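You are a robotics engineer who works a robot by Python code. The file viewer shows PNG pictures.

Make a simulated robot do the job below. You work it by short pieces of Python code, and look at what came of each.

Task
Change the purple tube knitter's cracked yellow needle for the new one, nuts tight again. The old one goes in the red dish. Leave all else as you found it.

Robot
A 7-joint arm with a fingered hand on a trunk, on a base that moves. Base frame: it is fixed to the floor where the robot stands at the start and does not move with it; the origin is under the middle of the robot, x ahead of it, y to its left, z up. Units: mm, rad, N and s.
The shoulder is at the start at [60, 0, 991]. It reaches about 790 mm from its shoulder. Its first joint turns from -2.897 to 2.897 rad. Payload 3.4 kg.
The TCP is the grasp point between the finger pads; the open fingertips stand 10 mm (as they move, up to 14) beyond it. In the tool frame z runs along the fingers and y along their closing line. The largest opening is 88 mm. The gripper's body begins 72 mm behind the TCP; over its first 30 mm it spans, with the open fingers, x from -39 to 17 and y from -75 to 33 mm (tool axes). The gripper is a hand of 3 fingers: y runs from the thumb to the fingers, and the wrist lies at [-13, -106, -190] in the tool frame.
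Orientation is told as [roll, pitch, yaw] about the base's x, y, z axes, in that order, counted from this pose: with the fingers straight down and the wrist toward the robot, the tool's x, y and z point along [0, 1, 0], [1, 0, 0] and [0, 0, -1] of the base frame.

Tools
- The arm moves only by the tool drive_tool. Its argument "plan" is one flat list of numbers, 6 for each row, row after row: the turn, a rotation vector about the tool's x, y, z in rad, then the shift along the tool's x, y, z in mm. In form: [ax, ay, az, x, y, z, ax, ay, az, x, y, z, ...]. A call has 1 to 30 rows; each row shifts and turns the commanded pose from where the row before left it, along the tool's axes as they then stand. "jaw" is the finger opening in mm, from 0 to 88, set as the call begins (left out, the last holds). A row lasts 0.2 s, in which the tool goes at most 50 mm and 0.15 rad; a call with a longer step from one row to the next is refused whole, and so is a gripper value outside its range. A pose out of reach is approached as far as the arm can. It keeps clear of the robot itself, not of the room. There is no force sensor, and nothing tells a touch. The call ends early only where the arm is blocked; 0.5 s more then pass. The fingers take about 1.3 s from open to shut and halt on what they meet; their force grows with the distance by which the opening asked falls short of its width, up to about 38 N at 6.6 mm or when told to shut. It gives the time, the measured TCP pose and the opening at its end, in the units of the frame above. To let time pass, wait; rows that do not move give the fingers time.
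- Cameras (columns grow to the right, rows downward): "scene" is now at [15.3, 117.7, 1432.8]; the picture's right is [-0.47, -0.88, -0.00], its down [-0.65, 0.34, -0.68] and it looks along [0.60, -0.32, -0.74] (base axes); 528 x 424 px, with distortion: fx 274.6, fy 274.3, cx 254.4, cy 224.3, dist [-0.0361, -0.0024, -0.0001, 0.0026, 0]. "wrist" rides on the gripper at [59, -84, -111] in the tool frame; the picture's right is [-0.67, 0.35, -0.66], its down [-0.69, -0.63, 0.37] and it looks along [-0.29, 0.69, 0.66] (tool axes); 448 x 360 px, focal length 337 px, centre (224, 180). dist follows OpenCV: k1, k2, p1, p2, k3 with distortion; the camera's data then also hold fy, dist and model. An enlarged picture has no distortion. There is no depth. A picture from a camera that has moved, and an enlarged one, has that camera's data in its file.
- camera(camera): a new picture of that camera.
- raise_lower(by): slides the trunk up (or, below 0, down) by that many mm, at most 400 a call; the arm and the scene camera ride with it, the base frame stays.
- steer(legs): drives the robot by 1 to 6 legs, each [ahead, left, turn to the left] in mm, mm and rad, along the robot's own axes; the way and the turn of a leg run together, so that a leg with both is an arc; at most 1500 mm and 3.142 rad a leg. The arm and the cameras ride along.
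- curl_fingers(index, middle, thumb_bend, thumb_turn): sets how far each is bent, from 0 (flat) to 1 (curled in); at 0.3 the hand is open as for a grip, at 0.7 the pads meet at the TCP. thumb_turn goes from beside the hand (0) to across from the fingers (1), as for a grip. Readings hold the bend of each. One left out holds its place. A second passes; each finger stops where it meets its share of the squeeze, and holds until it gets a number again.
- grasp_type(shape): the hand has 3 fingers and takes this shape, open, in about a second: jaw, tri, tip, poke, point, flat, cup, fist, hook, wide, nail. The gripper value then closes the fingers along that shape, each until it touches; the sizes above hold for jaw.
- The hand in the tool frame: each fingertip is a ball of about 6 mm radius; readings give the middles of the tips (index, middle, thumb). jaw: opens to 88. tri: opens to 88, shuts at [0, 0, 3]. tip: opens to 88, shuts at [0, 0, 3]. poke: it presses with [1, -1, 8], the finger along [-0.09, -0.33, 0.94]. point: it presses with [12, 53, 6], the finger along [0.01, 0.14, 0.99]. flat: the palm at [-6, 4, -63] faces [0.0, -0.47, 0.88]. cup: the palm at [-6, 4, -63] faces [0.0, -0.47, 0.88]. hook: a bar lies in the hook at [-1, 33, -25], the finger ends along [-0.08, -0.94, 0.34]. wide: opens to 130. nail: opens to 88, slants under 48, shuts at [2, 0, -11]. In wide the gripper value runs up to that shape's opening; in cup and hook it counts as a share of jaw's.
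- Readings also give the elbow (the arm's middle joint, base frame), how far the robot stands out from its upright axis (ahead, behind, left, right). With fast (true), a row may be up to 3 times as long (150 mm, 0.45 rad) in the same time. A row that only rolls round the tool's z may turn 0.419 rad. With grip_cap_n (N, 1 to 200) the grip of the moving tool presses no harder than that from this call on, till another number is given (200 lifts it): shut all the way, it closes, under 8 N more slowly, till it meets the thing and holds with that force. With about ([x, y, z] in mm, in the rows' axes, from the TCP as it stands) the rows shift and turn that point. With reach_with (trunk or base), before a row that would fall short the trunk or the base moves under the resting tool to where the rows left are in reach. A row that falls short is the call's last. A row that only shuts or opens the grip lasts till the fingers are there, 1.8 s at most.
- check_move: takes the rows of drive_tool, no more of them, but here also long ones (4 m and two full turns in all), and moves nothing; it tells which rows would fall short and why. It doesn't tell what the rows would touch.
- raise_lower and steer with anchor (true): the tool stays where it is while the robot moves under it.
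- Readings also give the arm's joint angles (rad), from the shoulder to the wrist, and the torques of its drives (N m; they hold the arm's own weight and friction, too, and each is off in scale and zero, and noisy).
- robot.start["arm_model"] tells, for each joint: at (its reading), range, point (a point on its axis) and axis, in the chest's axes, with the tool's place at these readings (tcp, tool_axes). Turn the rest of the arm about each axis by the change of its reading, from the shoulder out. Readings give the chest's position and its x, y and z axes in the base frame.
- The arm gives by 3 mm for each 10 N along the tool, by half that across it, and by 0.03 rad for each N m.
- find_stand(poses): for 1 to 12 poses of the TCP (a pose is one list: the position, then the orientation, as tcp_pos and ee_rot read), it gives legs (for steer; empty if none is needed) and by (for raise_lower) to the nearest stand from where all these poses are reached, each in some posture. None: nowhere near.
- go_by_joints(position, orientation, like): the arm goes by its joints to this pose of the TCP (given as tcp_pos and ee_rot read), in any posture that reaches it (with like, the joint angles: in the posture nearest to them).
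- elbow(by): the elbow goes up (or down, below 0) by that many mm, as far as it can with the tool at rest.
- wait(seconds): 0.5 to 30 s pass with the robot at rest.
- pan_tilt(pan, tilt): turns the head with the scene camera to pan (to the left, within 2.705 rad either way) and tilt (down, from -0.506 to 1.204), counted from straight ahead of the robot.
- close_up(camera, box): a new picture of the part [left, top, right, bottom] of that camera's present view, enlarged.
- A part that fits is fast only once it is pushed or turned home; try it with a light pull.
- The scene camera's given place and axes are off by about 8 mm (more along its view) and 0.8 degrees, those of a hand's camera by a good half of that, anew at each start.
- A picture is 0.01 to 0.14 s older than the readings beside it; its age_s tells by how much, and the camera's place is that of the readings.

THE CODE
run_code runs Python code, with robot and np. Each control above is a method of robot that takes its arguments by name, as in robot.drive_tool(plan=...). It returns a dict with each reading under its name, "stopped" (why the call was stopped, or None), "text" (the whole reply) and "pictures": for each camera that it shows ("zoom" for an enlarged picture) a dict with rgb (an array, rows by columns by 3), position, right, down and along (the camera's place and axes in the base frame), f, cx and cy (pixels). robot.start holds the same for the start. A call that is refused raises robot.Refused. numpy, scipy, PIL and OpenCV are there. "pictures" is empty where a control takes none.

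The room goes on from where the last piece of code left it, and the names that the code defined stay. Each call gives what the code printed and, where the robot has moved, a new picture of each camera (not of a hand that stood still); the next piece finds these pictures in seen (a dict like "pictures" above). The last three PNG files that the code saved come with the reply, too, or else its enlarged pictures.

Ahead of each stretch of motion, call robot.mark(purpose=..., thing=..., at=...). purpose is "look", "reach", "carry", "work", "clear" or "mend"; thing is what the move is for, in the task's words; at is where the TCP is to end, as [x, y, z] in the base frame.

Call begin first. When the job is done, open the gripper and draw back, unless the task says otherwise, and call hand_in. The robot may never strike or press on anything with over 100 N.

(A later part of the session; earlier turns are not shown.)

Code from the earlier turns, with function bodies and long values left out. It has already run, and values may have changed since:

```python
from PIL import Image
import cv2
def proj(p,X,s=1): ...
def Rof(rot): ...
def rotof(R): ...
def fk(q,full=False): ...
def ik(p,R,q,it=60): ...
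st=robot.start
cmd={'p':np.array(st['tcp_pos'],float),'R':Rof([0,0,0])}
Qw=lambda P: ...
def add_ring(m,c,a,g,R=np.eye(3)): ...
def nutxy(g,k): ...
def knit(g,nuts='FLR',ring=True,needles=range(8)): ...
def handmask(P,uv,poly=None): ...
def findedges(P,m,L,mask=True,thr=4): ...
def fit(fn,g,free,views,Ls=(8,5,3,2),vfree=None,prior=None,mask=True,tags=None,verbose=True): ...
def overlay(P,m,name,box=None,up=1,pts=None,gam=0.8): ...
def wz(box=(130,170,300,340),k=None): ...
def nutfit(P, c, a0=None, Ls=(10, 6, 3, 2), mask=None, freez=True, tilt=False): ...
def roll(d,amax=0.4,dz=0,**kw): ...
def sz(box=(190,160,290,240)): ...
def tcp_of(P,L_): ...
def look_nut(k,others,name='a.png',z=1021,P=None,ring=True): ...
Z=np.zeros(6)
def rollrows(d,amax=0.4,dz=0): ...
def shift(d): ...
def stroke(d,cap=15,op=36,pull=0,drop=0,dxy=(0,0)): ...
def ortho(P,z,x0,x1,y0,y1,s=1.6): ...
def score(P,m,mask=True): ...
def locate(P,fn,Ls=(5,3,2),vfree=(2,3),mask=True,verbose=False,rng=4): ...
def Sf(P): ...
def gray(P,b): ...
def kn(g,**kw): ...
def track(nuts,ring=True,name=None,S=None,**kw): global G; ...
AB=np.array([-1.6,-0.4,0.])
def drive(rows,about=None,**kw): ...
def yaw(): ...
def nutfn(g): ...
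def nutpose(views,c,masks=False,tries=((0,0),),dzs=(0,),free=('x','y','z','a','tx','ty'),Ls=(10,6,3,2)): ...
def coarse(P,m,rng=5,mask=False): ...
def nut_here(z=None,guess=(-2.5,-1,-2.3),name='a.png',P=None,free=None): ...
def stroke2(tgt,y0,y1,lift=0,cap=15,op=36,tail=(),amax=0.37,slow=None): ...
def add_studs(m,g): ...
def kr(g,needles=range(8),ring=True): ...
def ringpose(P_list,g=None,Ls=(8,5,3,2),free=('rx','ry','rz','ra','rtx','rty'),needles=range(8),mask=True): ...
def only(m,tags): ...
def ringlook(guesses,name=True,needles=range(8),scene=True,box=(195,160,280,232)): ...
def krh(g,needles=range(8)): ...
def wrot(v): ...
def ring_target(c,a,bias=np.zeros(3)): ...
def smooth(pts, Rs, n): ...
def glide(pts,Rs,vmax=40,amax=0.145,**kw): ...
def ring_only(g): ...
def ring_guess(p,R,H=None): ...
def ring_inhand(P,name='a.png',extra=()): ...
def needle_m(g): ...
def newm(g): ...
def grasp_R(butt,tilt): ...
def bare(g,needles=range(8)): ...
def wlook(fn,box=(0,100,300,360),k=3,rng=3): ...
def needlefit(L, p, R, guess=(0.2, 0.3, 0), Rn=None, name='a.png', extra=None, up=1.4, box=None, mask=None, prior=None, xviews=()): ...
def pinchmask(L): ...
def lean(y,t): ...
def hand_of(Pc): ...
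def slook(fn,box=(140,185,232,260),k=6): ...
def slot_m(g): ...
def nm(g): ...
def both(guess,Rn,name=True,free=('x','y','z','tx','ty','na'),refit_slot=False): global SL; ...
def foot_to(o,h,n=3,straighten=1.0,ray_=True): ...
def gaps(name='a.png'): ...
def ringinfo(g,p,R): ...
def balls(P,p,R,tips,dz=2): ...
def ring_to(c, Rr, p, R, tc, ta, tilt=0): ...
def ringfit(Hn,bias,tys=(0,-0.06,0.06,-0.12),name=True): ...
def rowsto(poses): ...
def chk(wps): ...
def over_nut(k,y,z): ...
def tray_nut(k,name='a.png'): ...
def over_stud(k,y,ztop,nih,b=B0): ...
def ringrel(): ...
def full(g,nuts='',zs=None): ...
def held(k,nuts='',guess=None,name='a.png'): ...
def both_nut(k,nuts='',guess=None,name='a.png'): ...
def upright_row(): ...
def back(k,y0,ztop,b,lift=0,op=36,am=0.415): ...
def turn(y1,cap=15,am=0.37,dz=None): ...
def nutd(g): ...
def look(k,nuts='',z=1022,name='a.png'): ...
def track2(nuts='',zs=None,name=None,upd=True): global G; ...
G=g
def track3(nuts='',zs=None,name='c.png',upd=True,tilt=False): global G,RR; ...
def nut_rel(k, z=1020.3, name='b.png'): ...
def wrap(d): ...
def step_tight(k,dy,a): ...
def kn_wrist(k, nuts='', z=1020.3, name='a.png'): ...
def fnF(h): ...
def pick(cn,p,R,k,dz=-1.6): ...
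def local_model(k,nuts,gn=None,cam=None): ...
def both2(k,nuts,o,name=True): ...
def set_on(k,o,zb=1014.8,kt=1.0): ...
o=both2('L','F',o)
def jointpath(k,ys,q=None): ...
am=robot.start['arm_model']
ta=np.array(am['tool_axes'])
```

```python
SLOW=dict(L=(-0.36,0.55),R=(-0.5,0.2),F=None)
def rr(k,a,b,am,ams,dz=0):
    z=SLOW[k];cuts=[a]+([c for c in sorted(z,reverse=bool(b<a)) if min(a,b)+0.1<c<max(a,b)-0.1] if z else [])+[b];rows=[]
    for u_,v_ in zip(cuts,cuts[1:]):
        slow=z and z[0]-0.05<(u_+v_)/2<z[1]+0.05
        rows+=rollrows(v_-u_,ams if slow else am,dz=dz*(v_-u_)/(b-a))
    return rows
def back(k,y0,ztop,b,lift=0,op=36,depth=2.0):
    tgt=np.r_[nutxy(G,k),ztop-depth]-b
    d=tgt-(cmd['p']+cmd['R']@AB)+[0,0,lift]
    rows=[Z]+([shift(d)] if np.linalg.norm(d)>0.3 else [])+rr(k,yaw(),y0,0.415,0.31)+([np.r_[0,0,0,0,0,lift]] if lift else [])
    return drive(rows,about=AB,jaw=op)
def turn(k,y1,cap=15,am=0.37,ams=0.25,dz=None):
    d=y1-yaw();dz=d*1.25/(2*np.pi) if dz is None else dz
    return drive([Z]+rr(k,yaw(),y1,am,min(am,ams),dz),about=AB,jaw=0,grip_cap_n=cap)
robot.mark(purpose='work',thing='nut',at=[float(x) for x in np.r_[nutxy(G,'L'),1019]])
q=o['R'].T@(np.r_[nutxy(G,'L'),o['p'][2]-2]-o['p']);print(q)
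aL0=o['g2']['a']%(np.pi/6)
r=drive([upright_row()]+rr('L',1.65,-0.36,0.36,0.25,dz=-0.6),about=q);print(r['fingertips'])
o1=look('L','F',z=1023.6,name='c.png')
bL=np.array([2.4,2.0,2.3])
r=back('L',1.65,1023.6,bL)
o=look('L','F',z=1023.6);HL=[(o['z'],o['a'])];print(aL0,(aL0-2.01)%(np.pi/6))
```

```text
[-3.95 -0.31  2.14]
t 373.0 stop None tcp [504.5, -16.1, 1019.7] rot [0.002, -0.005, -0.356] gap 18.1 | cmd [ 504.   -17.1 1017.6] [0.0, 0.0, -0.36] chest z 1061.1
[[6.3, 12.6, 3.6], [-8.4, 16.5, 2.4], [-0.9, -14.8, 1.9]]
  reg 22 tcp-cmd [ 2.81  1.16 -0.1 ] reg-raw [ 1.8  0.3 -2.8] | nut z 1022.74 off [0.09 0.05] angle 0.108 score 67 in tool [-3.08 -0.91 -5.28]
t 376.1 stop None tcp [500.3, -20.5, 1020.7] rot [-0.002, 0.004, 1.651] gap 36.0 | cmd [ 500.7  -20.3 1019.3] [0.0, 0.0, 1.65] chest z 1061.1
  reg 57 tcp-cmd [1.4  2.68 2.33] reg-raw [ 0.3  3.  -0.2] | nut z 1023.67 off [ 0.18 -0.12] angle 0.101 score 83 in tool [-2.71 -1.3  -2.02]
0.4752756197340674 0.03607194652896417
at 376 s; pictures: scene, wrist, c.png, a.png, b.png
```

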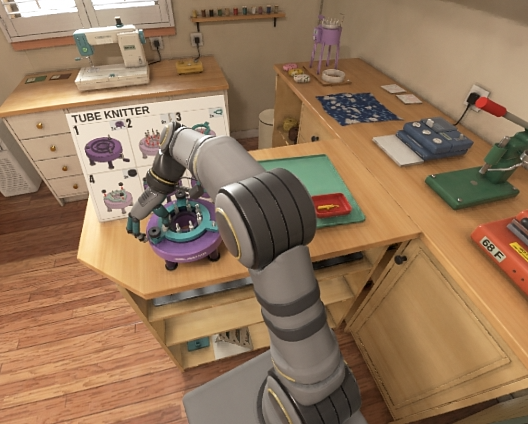

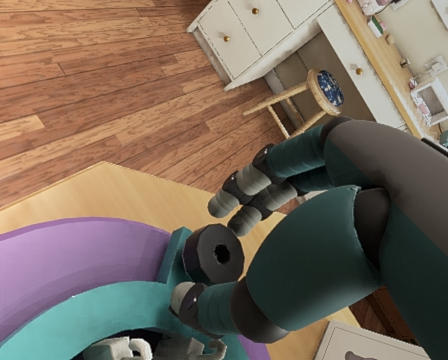

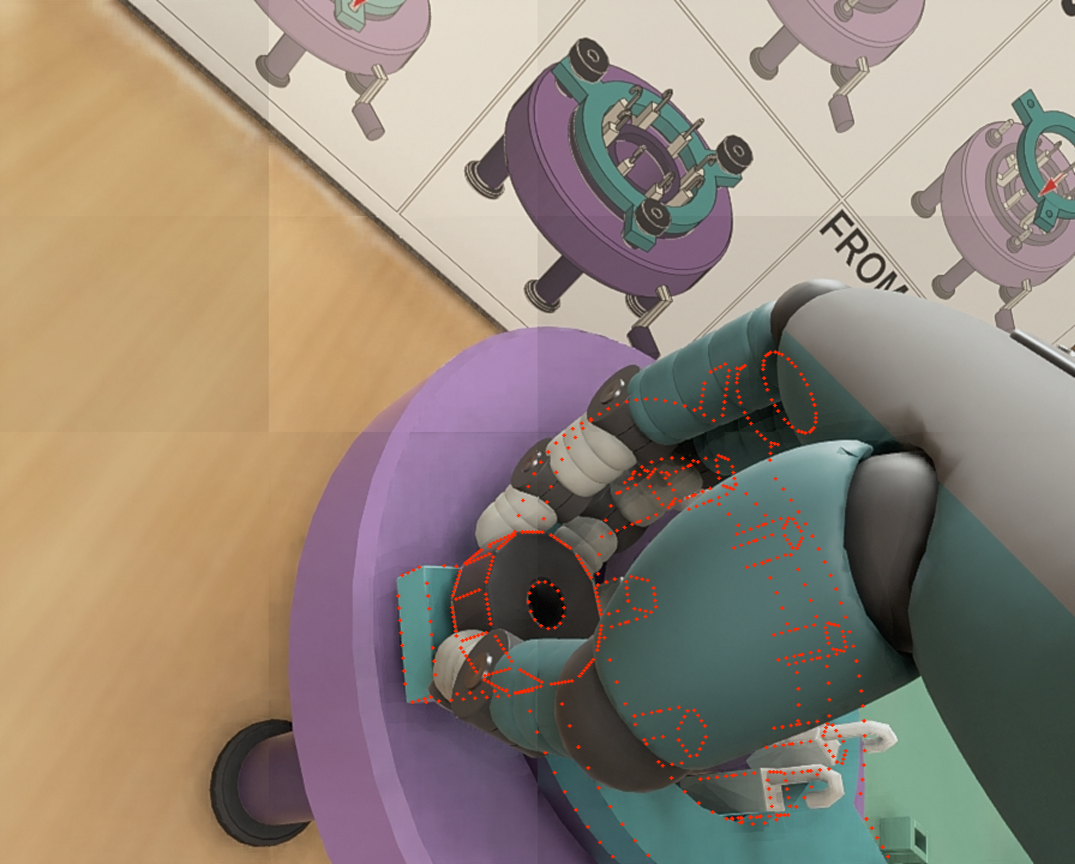

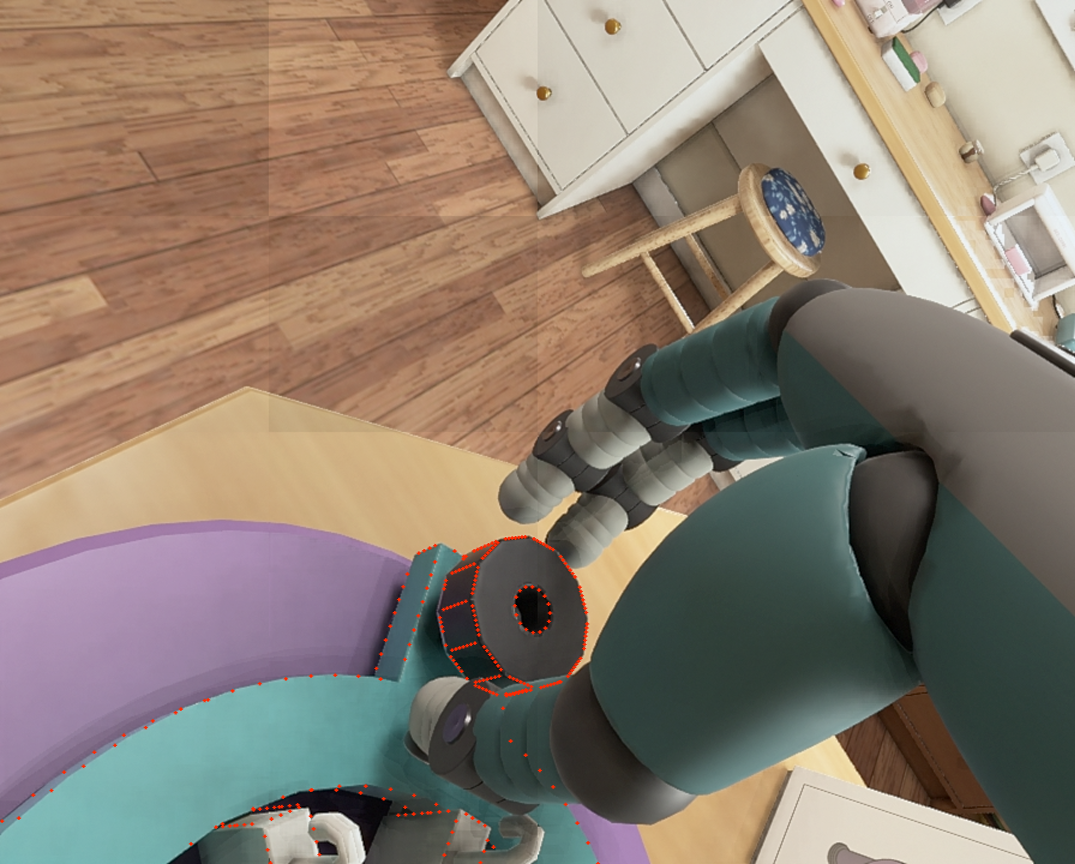

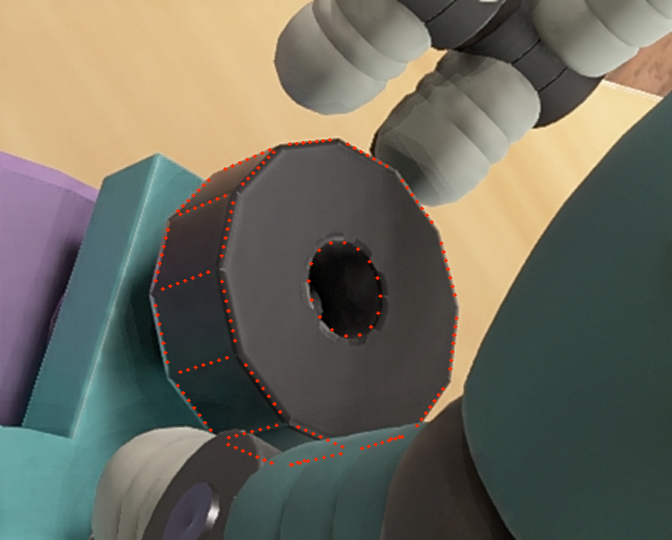

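```python
def run_down(k,nuts,y0,y1,b,n,H,tot,o,zstop=1020.75):
    for i in range(n):
        r=turn(k,y1)
        if r['stopped']: break
        zt=o['z']-(y0-y1-0.06)*0.2
        r=back(k,y0,zt,b)
        if r['stopped']: break
        a0=o['a'];o=look(k,nuts,z=zt);H.append((o['z'],o['a']))
        e=-(y0-y1-0.08);d=e+((o['a']-a0-e+np.pi/12)%(np.pi/6)-np.pi/12);tot-=d;print('   turned',round(d,2),'total',round(tot,2))
        if abs(o['z']-zt)>0.55 or np.linalg.norm(o['it'][:2]-AB[:2])>2.6 or o['z']<zstop: print('check');break
    return o,tot
bL=np.array([1.8,2.4,2.3]);totL=1.95
o,totL=run_down('L','F',1.65,-0.36,bL,7,HL,totL,o)
h=track3('F',dict(F=1020.3),upd=False,name=None)
```

```text
t 379.2 stop None tcp [504.6, -17.1, 1019.6] rot [0.007, -0.006, -0.351] gap 19.7 | cmd [ 503.3  -19.2 1018.9] [0.0, 0.0, -0.36] chest z 1061.0
t 382.4 stop None tcp [500.9, -18.9, 1020.6] rot [-0.003, 0.007, 1.651] gap 35.5 | cmd [ 501.3  -20.7 1019. ] [0.0, 0.0, 1.65] chest z 1060.6
  reg 59 tcp-cmd [2.07 3.16 2.16] reg-raw [ 1.5  3.2 -0.5] | nut z 1023.3 off [ 0.14 -0.1 ] angle 0.413 score 94 in tool [-1.42 -1.27 -2.14]
   turned -1.78 total 3.73
t 385.1 stop None tcp [504.7, -17.7, 1018.7] rot [0.001, -0.006, -0.356] gap 18.7 | cmd [ 503.9  -19.6 1018.6] [0.0, 0.0, -0.36] chest z 1060.6
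t 388.1 stop None tcp [501.6, -20.4, 1019.4] rot [-0.006, 0.002, 1.65] gap 36.1 | cmd [ 501.3  -20.7 1018.6] [0.0, 0.0, 1.65] chest z 1060.6
  reg 57 tcp-cmd [2.06 3.36 1.66] reg-raw [1.  3.3 0.8] | nut z 1022.84 off [ 0.15 -0.1 ] angle 0.457 score 89 in tool [-1.44 -1.46 -2.59]
   turned -2.05 total 5.78
t 390.9 stop None tcp [505.4, -17.4, 1017.5] rot [0.006, -0.006, -0.357] gap 16.8 | cmd [ 503.9  -19.6 1018.2] [0.0, 0.0, -0.36] chest z 1060.6
t 393.9 stop None tcp [501.3, -21.2, 1018.6] rot [-0.008, 0.005, 1.652] gap 36.8 | cmd [ 501.3  -20.7 1018.2] [0.0, 0.0, 1.65] chest z 1060.9
  reg 63 tcp-cmd [2.51 2.53 2.66] reg-raw [1.4 2.6 0. ] | nut z 1022.54 off [ 0.14 -0.09] angle 0.326 score 101 in tool [-1.03 -0.6  -1.68]
   turned -1.7 total 7.48
t 396.9 stop None tcp [502.2, -20.6, 1018.2] rot [0.002, -0.007, -0.359] gap 19.0 | cmd [ 503.9  -19.6 1017.8] [0.0, 0.0, -0.36] chest z 1060.9
t 399.9 stop None tcp [501.4, -21.4, 1019.7] rot [-0.003, 0.008, 1.655] gap 35.3 | cmd [ 501.3  -20.7 1017.8] [0.0, 0.0, 1.65] chest z 1060.9
  reg 54 tcp-cmd [1.84 2.69 2.41] reg-raw [ 1.7  3.5 -0. ] | nut z 1022.15 off [ 0.13 -0.08] angle 0.079 score 92 in tool [-1.66 -0.81 -1.95]
   turned -1.82 total 9.3
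t 402.6 stop None tcp [503.9, -18.4, 1018.9] rot [0.0, -0.004, -0.357] gap 19.0 | cmd [ 503.9  -19.6 1017.4] [0.0, 0.0, -0.36] chest z 1060.9
t 405.5 stop None tcp [500.9, -20.7, 1019.6] rot [-0.001, 0.006, 1.657] gap 35.8 | cmd [ 501.3  -20.7 1017.4] [0.0, 0.0, 1.65] chest z 1061.3
  reg 53 tcp-cmd [2.09 2.6  2.26] reg-raw [2.1 2.1 0.7] | nut z 1021.73 off [ 0.15 -0.1 ] angle 0.161 score 88 in tool [-1.44 -0.71 -2.09]
   turned -2.01 total 11.31
t 409.1 stop None tcp [503.5, -18.9, 1018.3] rot [-0.005, -0.005, -0.354] gap 18.9 | cmd [ 503.9  -19.6 1017. ] [0.0, 0.0, -0.36] chest z 1061.3
t 412.0 stop None tcp [501.4, -21.3, 1019.7] rot [-0.003, -0.001, 1.652] gap 34.9 | cmd [ 501.3  -20.7 1017. ] [0.0, 0.0, 1.65] chest z 1061.3
  reg 54 tcp-cmd [2.57 1.84 3.14] reg-raw [2.  3.2 0.1] | nut z 1021.35 off [ 0.17 -0.11] angle 0.014 score 97 in tool [-1.04  0.1  -1.24]
   turned -1.72 total 13.03
t 414.7 stop None tcp [502.5, -20.2, 1017.7] rot [0.002, -0.003, -0.352] gap 20.1 | cmd [ 503.9  -19.6 1016.6] [0.0, 0.0, -0.36] chest z 1061.0
t 418.7 stop None tcp [500.6, -21.0, 1018.4] rot [-0.001, 0.005, 1.653] gap 35.4 | cmd [ 501.3  -20.7 1016.6] [0.0, 0.0, 1.65] chest z 1062.7
  reg 55 tcp-cmd [2.14 3.77 1.92] reg-raw [1.  2.9 0.4] | nut z 1021.04 off [ 0.13 -0.09] angle 0.182 score 80 in tool [-1.29 -1.86 -2.51]
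   turned -1.93 total 14.96
 knitter 526.94 -93.95 -0.2121 score 367 moved -1.48 -0.69 0.0047 | ring rel {'dx': -0.201, 'dy': 0.017, 'da': 0.0} {'rz': 1005.2, 'rtx': 0.0, 'rty': 0.0}
at 419 s; pictures: scene, wrist, a.png, b.png
```

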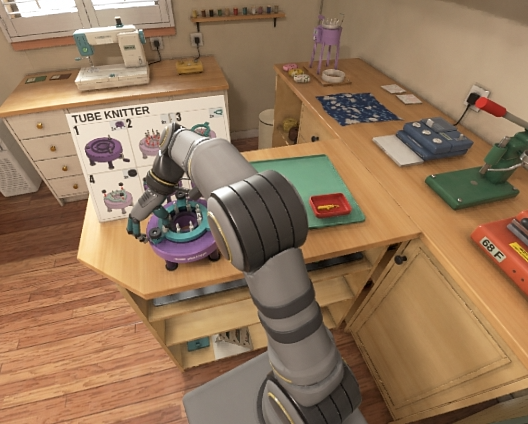

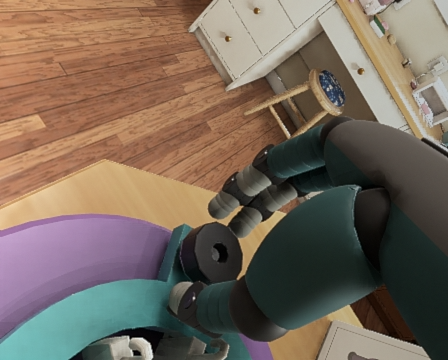

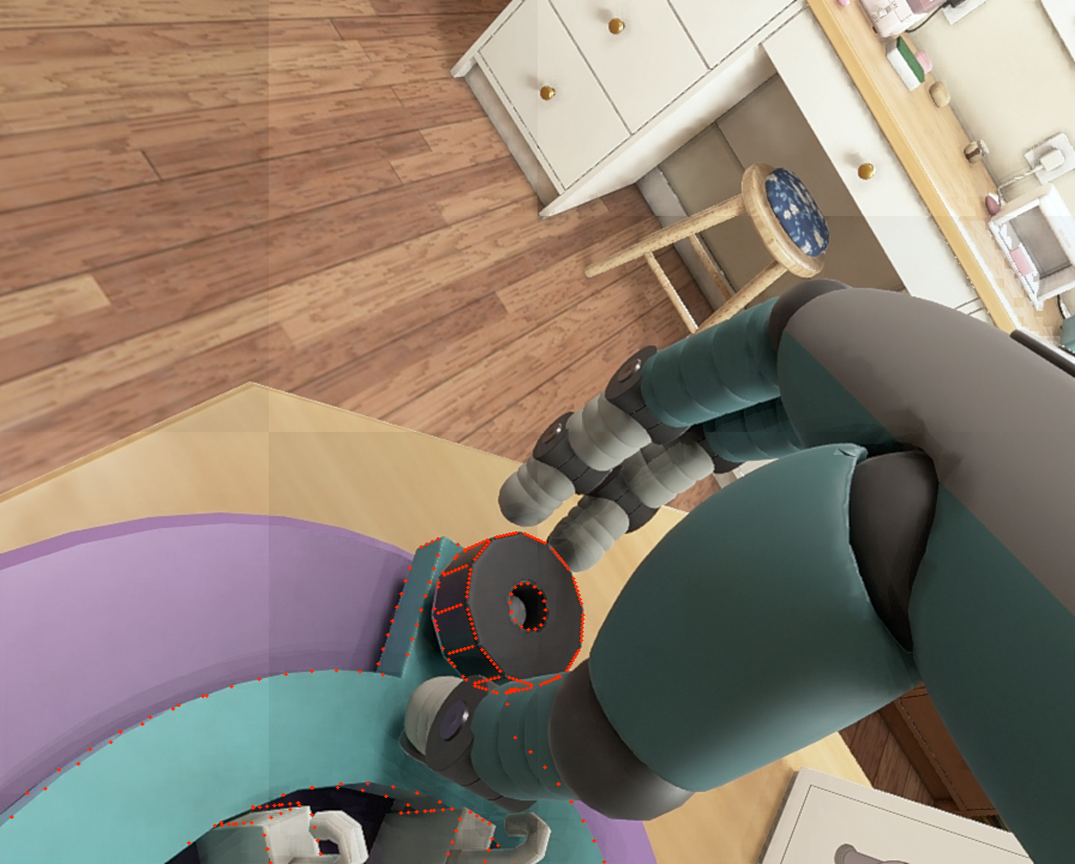

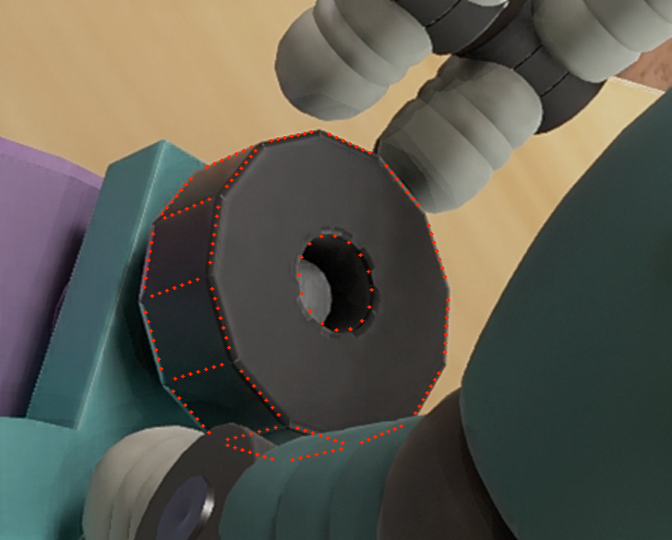

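```python
old=nutxy(G,'L').copy();G=h;dG=nutxy(G,'L')-old;print(dG)
bL=bL+np.r_[dG,0]+[0.2,0.6,0]
o,totL=run_down('L','F',1.65,-0.36,bL,2,HL,totL,o,zstop=1020.0)
h=track3('F',dict(F=1020.3),upd=False,name=None)
```

```text
[-1.83 -0.8 ]
t 421.5 stop None tcp [504.5, -19.3, 1016.4] rot [0.007, -0.004, -0.35] gap 17.6 | cmd [ 503.9  -19.6 1016.2] [0.0, 0.0, -0.36] chest z 1062.7
t 424.7 stop None tcp [499.4, -19.7, 1017.5] rot [-0.003, 0.002, 1.654] gap 36.5 | cmd [ 501.1  -21.3 1016.3] [0.0, 0.0, 1.65] chest z 1062.4
  reg 51 tcp-cmd [-0.16  2.87  2.58] reg-raw [-0.4  1.6 -0. ] | nut z 1020.76 off [-0.04  0.02] angle 0.397 score 82 in tool [-1.84 -1.09 -1.81]
   turned -1.88 total 16.84
t 427.6 stop None tcp [504.7, -17.5, 1015.6] rot [0.005, -0.004, -0.349] gap 21.1 | cmd [ 503.7  -20.2 1015.9] [0.0, 0.0, -0.36] chest z 1062.4
t 430.5 stop None tcp [502.1, -20.3, 1017.2] rot [-0.001, 0.005, 1.654] gap 36.5 | cmd [ 501.1  -21.3 1015.9] [0.0, 0.0, 1.65] chest z 1062.4
  reg 58 tcp-cmd [0.34 3.88 1.75] reg-raw [-0.   2.3  0.1] | nut z 1020.21 off [-0.11  0.07] angle 0.403 score 89 in tool [-1.19 -2.02 -2.5 ]
   turned -2.09 total 18.93
 knitter 527.28 -93.95 -0.2121 score 364 moved 0.34 0.0 -0.0001 | ring rel {'dx': -0.101, 'dy': -0.064, 'da': 0.0} {'rz': 1005.2, 'rtx': 0.0, 'rty': 0.0}
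at 430 s; pictures: scene, wrist, a.png, b.png
```

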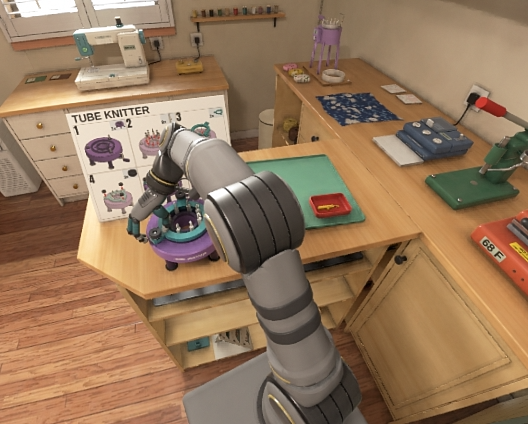

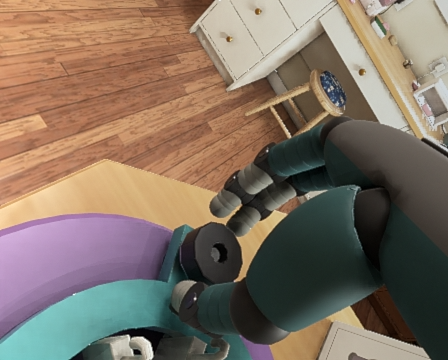

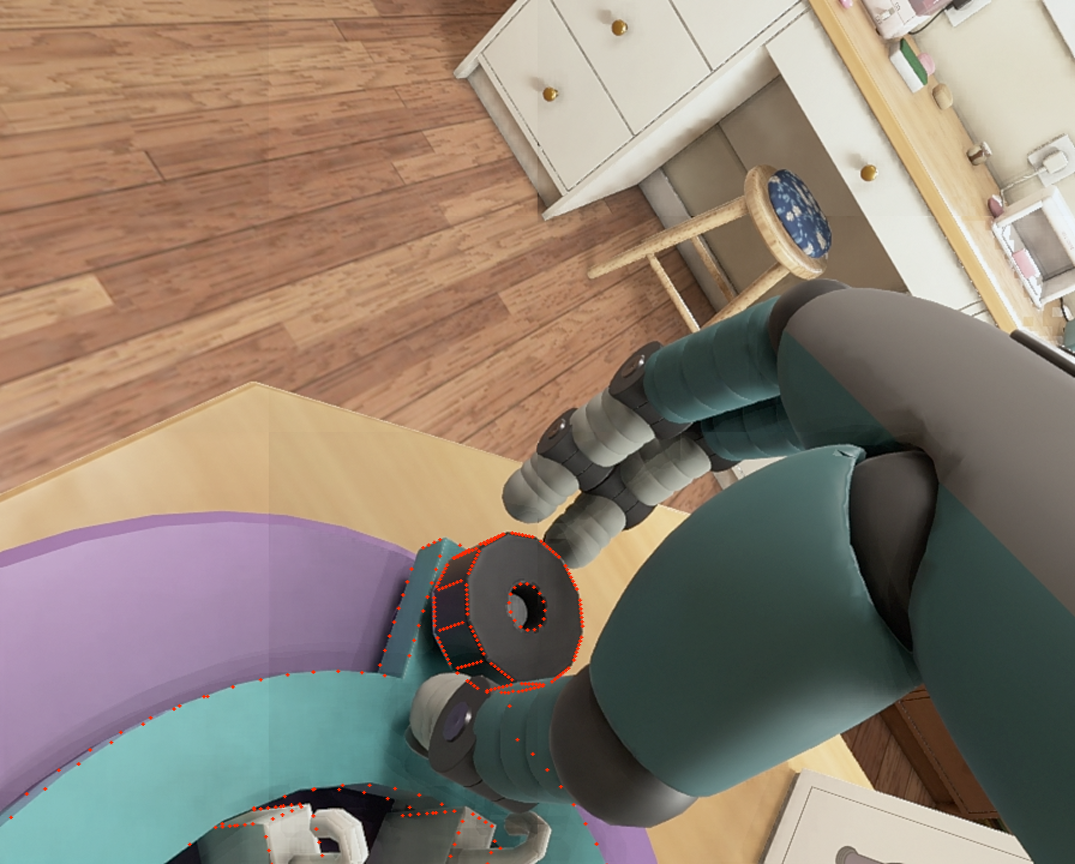

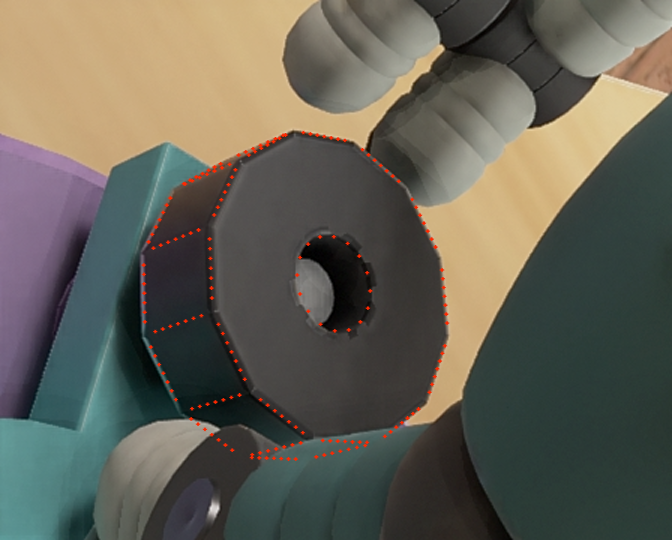

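```python
def nut_rel(k,name='b.png'):
    Zw=Qw(wz((160,195,280,305)));p,R=hand_of(Zw);c=p+R@np.array([-3,-1,-2.8]);best=None
    d=coarse(Zw,nutfn(dict(x=c[0],y=c[1],z=c[2],a=0,tx=0,ty=0)),rng=4.2);c=c+d
    for a in np.arange(6)*np.pi/36:
        g,_=fit(nutd,dict(x=c[0],y=c[1],z=c[2],a=a),['x','y','a'],[Zw],Ls=(8,5,3,2),mask=False,verbose=False);sc=score(Zw,nutd(g),False)
        if best is None or sc>best[0]: best=(sc,g)
    g=best[1]
    if name: overlay(Zw,nutd(g),name,up=1.5)
    print('  hand yaw',round(rotof(R)[2],3),'nut angle',round(g['a']%(np.pi/6),3),'score',round(best[0]),'in tool ~',(R.T@(np.array([g['x'],g['y'],g['z']])-p)).round(1));return g['a']%(np.pi/6)
a=nut_rel('L');lag=0;gain=0
r=drive([Z+shift([0,-0.6,-0.5])]+rollrows(-0.3,0.16),about=AB,jaw=0,grip_cap_n=200);a1=nut_rel('L');d=wrap(a1-a);a=a1;gain-=d;lag+=0.3+d
print('  nut turned',round(d,3),r['fingertips'])
while lag<0.22 and yaw()>0.5:
    a,d=step_tight('L',-0.25,a);gain-=d;lag+=0.25+d
print('gain',gain,'lag',lag)
h=track3('F',dict(F=1020.3),upd=False,name=None)
```

```text
hand yaw 1.656 nut angle 0.409 score 65 in tool ~ [-1.6 -1.2 -1.8]
t 432.7 stop None tcp [501.7, -21.7, 1015.4] rot [-0.001, 0.002, 1.353] gap 13.7 | cmd [ 501.3  -21.4 1015.4] [-0.0, 0.0, 1.35] chest z 1062.4
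  hand yaw 1.353 nut angle 0.318 score 63 in tool ~ [-1.6 -0.5 -3. ]
  nut turned -0.091 [[5.3, 13.8, 2.8], [-6.9, 14.5, 2.7], [-3.7, -15.4, 1.2]]
t 433.6 stop None tcp [501.3, -20.3, 1017.4] rot [0.0, 0.002, 1.114] gap 13.2 | cmd [ 501.5  -21.1 1015.4] [-0.0, 0.0, 1.1] chest z 1062.4
  hand yaw 1.11 nut angle 0.345 score 75 in tool ~ [-0.4 -0.1 -2.9]
  nut turned 0.027 of -0.25 [[5.1, 15.1, 2.6], [-12.6, 12.0, 2.1], [0.7, -16.6, 1.9]] tau7 [0.4, 0.34, 0.22]
gain 0.06464010815335453 lag 0.48535989184664546
 knitter 527.12 -94.1 -0.2113 score 407 moved 0.18 -0.15 0.0007 | ring rel {'dx': -0.082, 'dy': -0.003, 'da': -0.002} {'rz': 1005.2, 'rtx': 0.0, 'rty': 0.0}
at 434 s; pictures: scene, wrist, b.png
```

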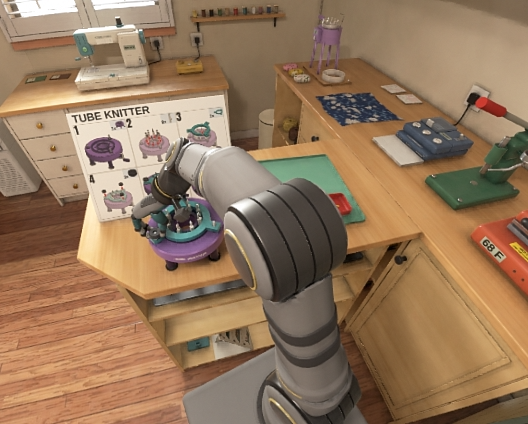

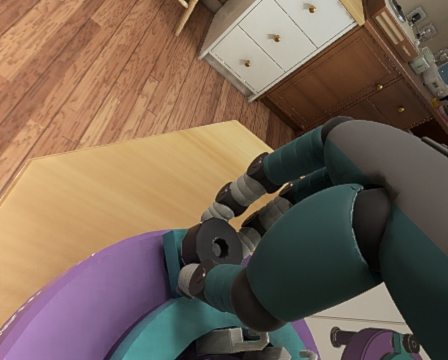

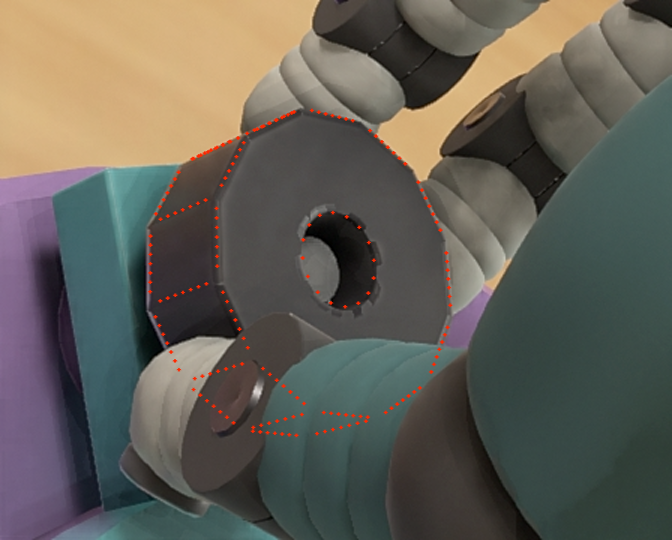

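```python
def topview(Zw,z=1020.2,guess=None,k=None,half=16,px=14):
    p,R=hand_of(Zw);c=p+R@np.array([-2,-1,-2.8]);d=coarse(Zw,nutfn(dict(x=c[0],y=c[1],z=c[2],a=0,tx=0,ty=0)),rng=4.2);c=c+d;best=None
    for a in np.arange(6)*np.pi/36:
        g,_=fit(nutd,dict(x=c[0],y=c[1],z=c[2],a=a),['x','y','a'],[Zw],Ls=(8,5,3,2),mask=False,verbose=False);sc=score(Zw,nutd(g),False)
        if best is None or sc>best[0]: best=(sc,g)
    g=best[1];n=2*half*px;u=(np.arange(n)-n/2+.5)/px
    X,Y=np.meshgrid(-u,-u,indexing='ij');pts=np.c_[g['x']+X.ravel(),g['y']+Y.ravel(),np.full(X.size,g['z'])]
    uv=proj(Zw,pts).reshape(n,n,2).astype(np.float32);im=cv2.remap(np.asarray(Zw['rgb'],np.uint8),uv[...,0],uv[...,1],cv2.INTER_CUBIC)
    th=np.linspace(0,2*np.pi,360,endpoint=False);rs=np.linspace(3.6,6.4,57)
    pts=np.array([[g['x']+r_*np.cos(t_),g['y']+r_*np.sin(t_),g['z']] for r_ in rs for t_ in th]);uv=proj(Zw,pts).reshape(len(rs),len(th),2).astype(np.float32)
    pol=cv2.remap(np.asarray(Zw['rgb'],np.uint8),uv[...,0],uv[...,1],cv2.INTER_CUBIC)
    return g,im,pol
def stretch(im): 
    x=im.astype(float).mean(2);lo,hi=np.percentile(x,[3,90]);return np.clip((x-lo)/(hi-lo)*230,0,255).astype(np.uint8)
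Znow=Qw(wz((180,215,255,275)))
gA,imA,polA=topview(o['Zw'],half=8,px=28);gB,imB,polB=topview(Qw(wz((160,195,280,305))),half=8,px=28)
print(gA['a']%(np.pi/6),gB['a']%(np.pi/6))
Image.fromarray(np.hstack([stretch(imA),stretch(imB)])).save('a.png')
Image.fromarray(cv2.resize(np.vstack([stretch(polA),np.full((6,360),255,np.uint8),stretch(polB)]),None,fx=3,fy=3,interpolation=cv2.INTER_CUBIC)).save('b.png')
```

```text
0.40719652705384557 0.3503654533133563
at 434 s; pictures: a.png, b.png
```

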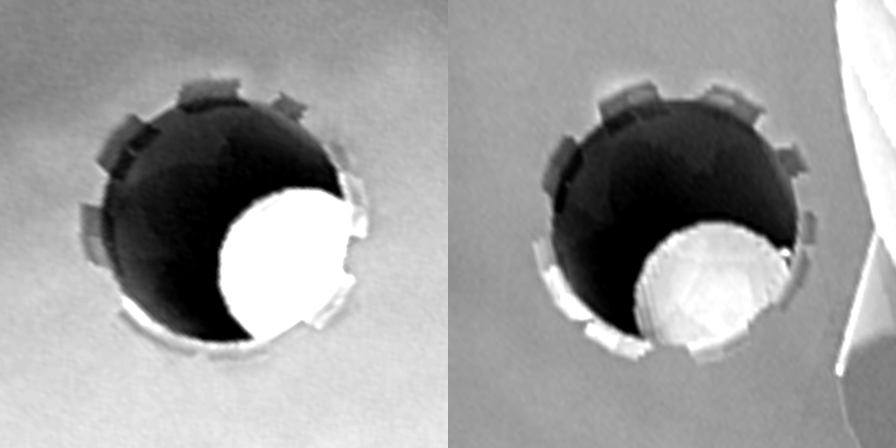

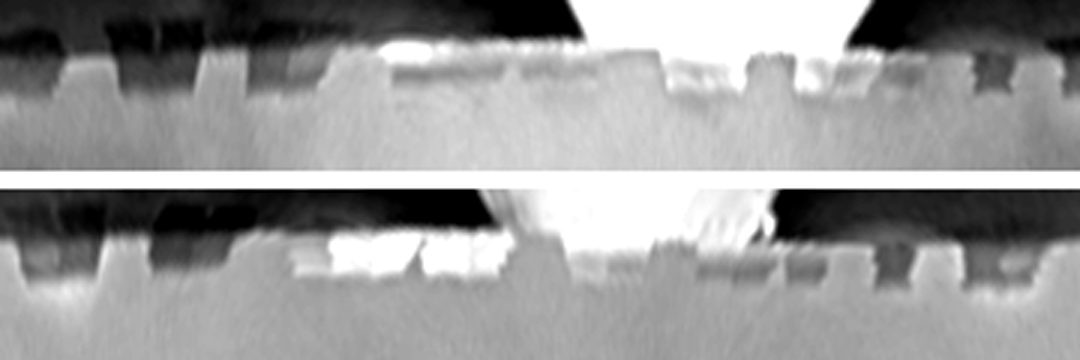

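```python
def prof(pol):
    x=pol.astype(float).mean(2);ref=cv2.GaussianBlur(np.tile(x[44:54].mean(0),3)[None],(0,0),6)[0,360:720]
    f=np.abs(x[20:28]-ref).mean(0)/ref;f=np.minimum(f,0.16);return f-f.mean()
SIG={}
def sig(k,name='b.png',ref=None):
    g,im,pol=topview(Qw(wz((160,195,280,305))),half=8,px=28);a=g['a']%(np.pi/6);p,R=hand_of(Qw(wz((160,195,280,305))))
    d=None
    if k in SIG:
        a0,pol0=SIG[k][-1];f0,f1=prof(pol0),prof(pol);c=[]
        for j in range(-5,2):
            dd=(a-a0)%(np.pi/6)+j*np.pi/6;c.append((round(float(np.dot(np.roll(f0,int(round(np.degrees(dd)))),f1)/np.linalg.norm(f0)/np.linalg.norm(f1)),2),round(dd,3)))
        c.sort(reverse=True);d=c[0][1];print('  turned',c[:2],end=' ')
    SIG.setdefault(k,[]).append((a,pol));print('angle',round(a,3),'in tool ~',(R.T@(np.array([g['x'],g['y'],g['z']])-p)).round(1))
    if name: Image.fromarray(cv2.resize(np.vstack(sum([[stretch(q[1]),np.full((3,360),255,np.uint8)] for q in SIG[k][-5:]],[])),None,fx=3,fy=3,interpolation=cv2.INTER_CUBIC)).save(name)
    return d
SIG['L']=[(gA['a']%(np.pi/6),polA)];gainL=-sig('L')
G=h;bL=np.array([0.4,3.2,2.0])
r=back('L',1.65,1020.1,bL,op=34,depth=3.0)
gainL-=sig('L');o=look('L','F',z=1020.1)
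k0=G['a']
r=drive([Z]+rollrows(-0.3,0.16),about=AB,jaw=0,grip_cap_n=28);print(r['fingertips']);gainL-=sig('L')
r=drive(rollrows(-0.25,0.16),about=AB);print(r['fingertips']);gainL-=sig('L')
h=track3('F',dict(F=1020.3),upd=False,name=None);print('gain',gainL)
```

```text
turned [(0.71, np.float64(-0.586)), (0.27, np.float64(0.985))] angle 0.345 in tool ~ [-0.3 -0.2 -3.1]
t 436.0 stop None tcp [501.5, -22.6, 1016.9] rot [0.001, 0.002, 1.661] gap 34.0 | cmd [ 501.   -22.4 1015.1] [0.0, 0.0, 1.65] chest z 1062.4
  turned [(0.66, np.float64(-0.03)), (0.4, np.float64(-1.601))] angle 0.315 in tool ~ [-1.2 -0.1 -3.7]
  reg 58 tcp-cmd [0.34 2.39 2.13] reg-raw [-0.3  2.7 -0.6] | nut z 1020.14 off [-0.16  0.1 ] angle 0.313 score 89 in tool [-1.57  0.49 -2.91]
t 437.7 stop None tcp [499.1, -20.1, 1016.0] rot [-0.003, -0.001, 1.363] gap 18.3 | cmd [ 501.2  -22.  1015.1] [-0.0, 0.0, 1.35] chest z 1059.6
[[1.7, 14.1, 3.0], [-9.9, 16.8, 2.9], [-2.7, -15.4, 1.8]]
  turned [(0.27, np.float64(-0.061)), (0.25, np.float64(-1.632))] angle 0.254 in tool ~ [-5.4 -0.9 -4.6]
t 438.7 stop None tcp [499.9, -17.3, 1015.7] rot [0.001, 0.003, 1.115] gap 17.8 | cmd [ 501.4  -21.6 1015.1] [-0.0, 0.0, 1.1] chest z 1061.1
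[[2.2, 13.5, 1.6], [-11.2, 17.0, 2.8], [-2.7, -15.4, 1.8]]
  turned [(0.71, np.float64(-0.228)), (0.22, np.float64(0.296))] angle 0.026 in tool ~ [-6.  -0.7 -4.9]
 knitter 528.96 -94.56 -0.2408 score 386 moved 1.84 -0.46 -0.0295 | ring rel {'dx': -0.061, 'dy': 0.045, 'da': -0.002} {'rz': 1005.2, 'rtx': 0.0, 'rty': 0.0}
gain 0.905
at 439 s; pictures: scene, wrist, a.png, b.png
```

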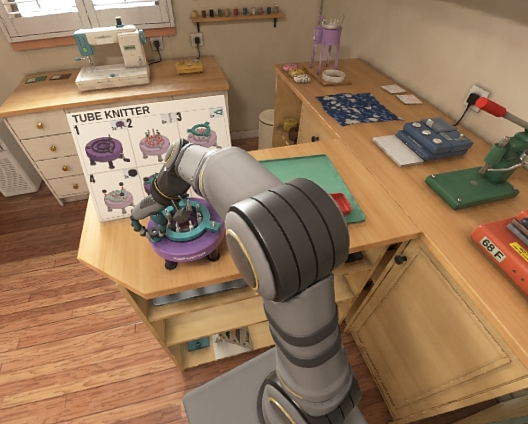

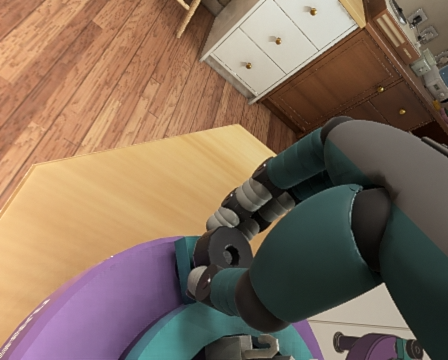

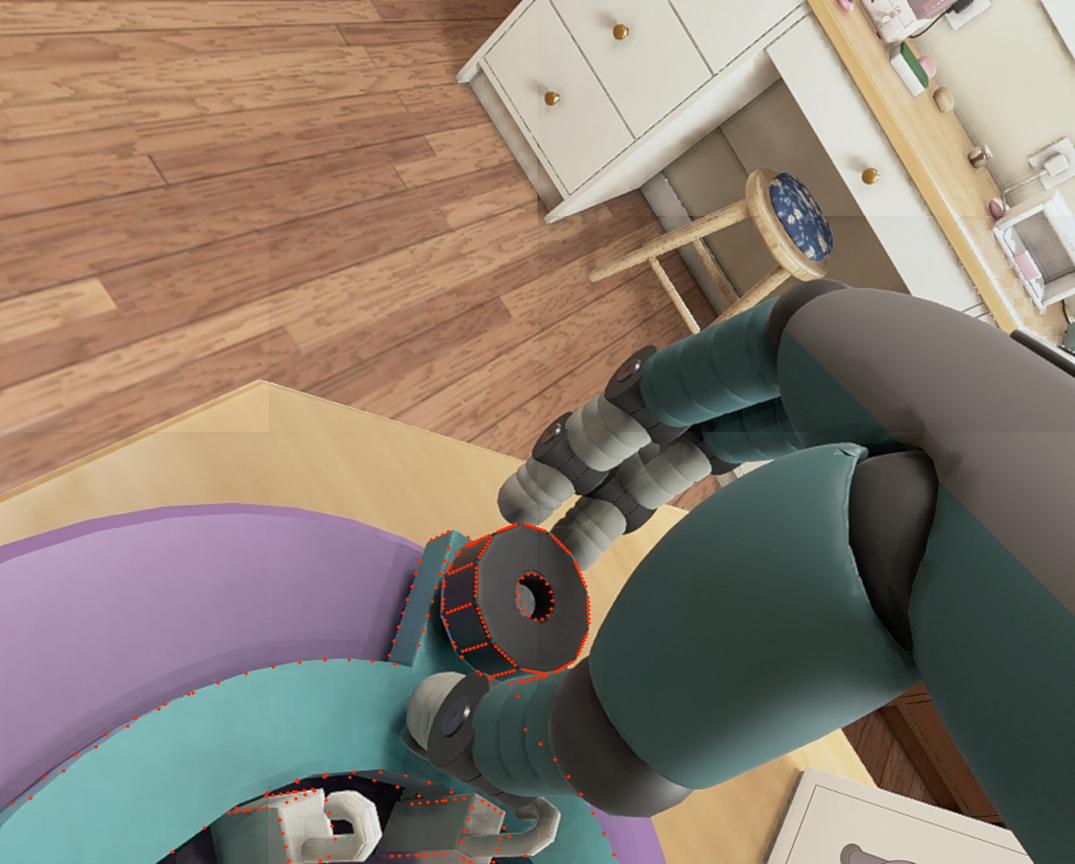

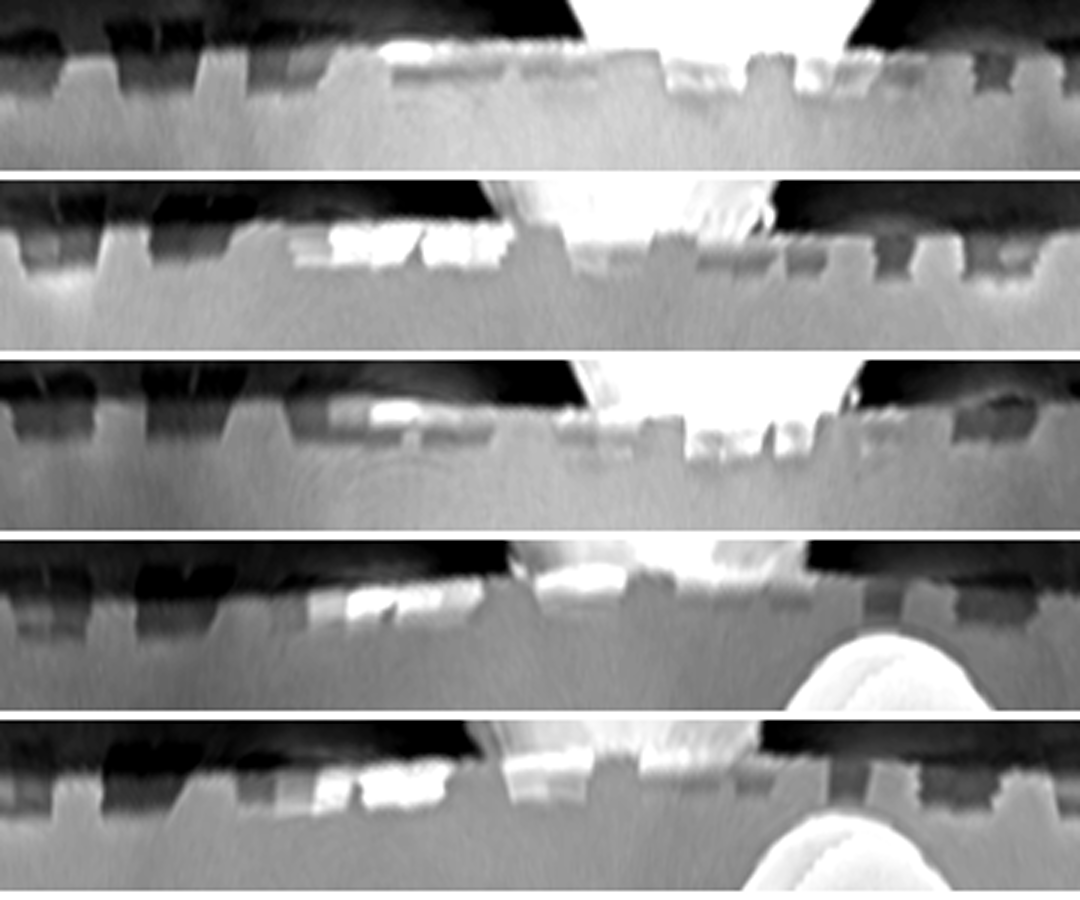

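```python
old=nutxy(G,'L').copy();G=h;print(nutxy(G,'L')-old)
bL=np.array([0.8,2.8,2.0])
r=back('L',1.62,1020.0,bL,op=34,depth=2.6)
gainL-=sig('L');o=look('L','F',z=1020.0)
r=drive([Z]+rollrows(-0.5,0.17),about=AB,jaw=0,grip_cap_n=28);print(r['fingertips']);gainL-=sig('L')
h=track3('F',dict(F=1020.3),upd=False,name=None);print('gain',gainL)
```

```text
[4.05 0.21]
t 440.9 stop None tcp [505.5, -21.2, 1016.4] rot [-0.005, 0.006, 1.625] gap 35.1 | cmd [ 504.7  -21.8 1015.4] [0.0, 0.0, 1.62] chest z 1061.0
  turned [(0.3, np.float64(0.085)), (0.22, np.float64(-1.486))] angle 0.111 in tool ~ [-1.1  0.1 -3.7]
  reg 60 tcp-cmd [0.96 2.09 1.45] reg-raw [0.  3.  0.1] | nut z 1020.04 off [-0.21  0.14] angle 0.083 score 93 in tool [-1.29  0.44 -3.18]
t 443.1 stop None tcp [503.4, -17.3, 1016.8] rot [0.0, 0.0, 1.131] gap 17.2 | cmd [ 505.   -21.  1015.4] [-0.0, 0.0, 1.12] chest z 1060.6
[[2.4, 12.8, 3.5], [-10.1, 16.3, 3.2], [-2.0, -14.9, 1.6]]
  turned [(0.22, np.float64(0.843)), (0.15, np.float64(-2.299))] angle 0.431 in tool ~ [-7.5 -1.  -4.8]
 knitter 531.68 -95.65 -0.2798 score 406 moved 2.71 -1.08 -0.0389 | ring rel {'dx': -0.107, 'dy': 0.002, 'da': -0.002} {'rz': 1005.2, 'rtx': 0.0, 'rty': 0.0}
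gain -0.02299999999999991
at 443 s; pictures: scene, wrist, a.png, b.png
```

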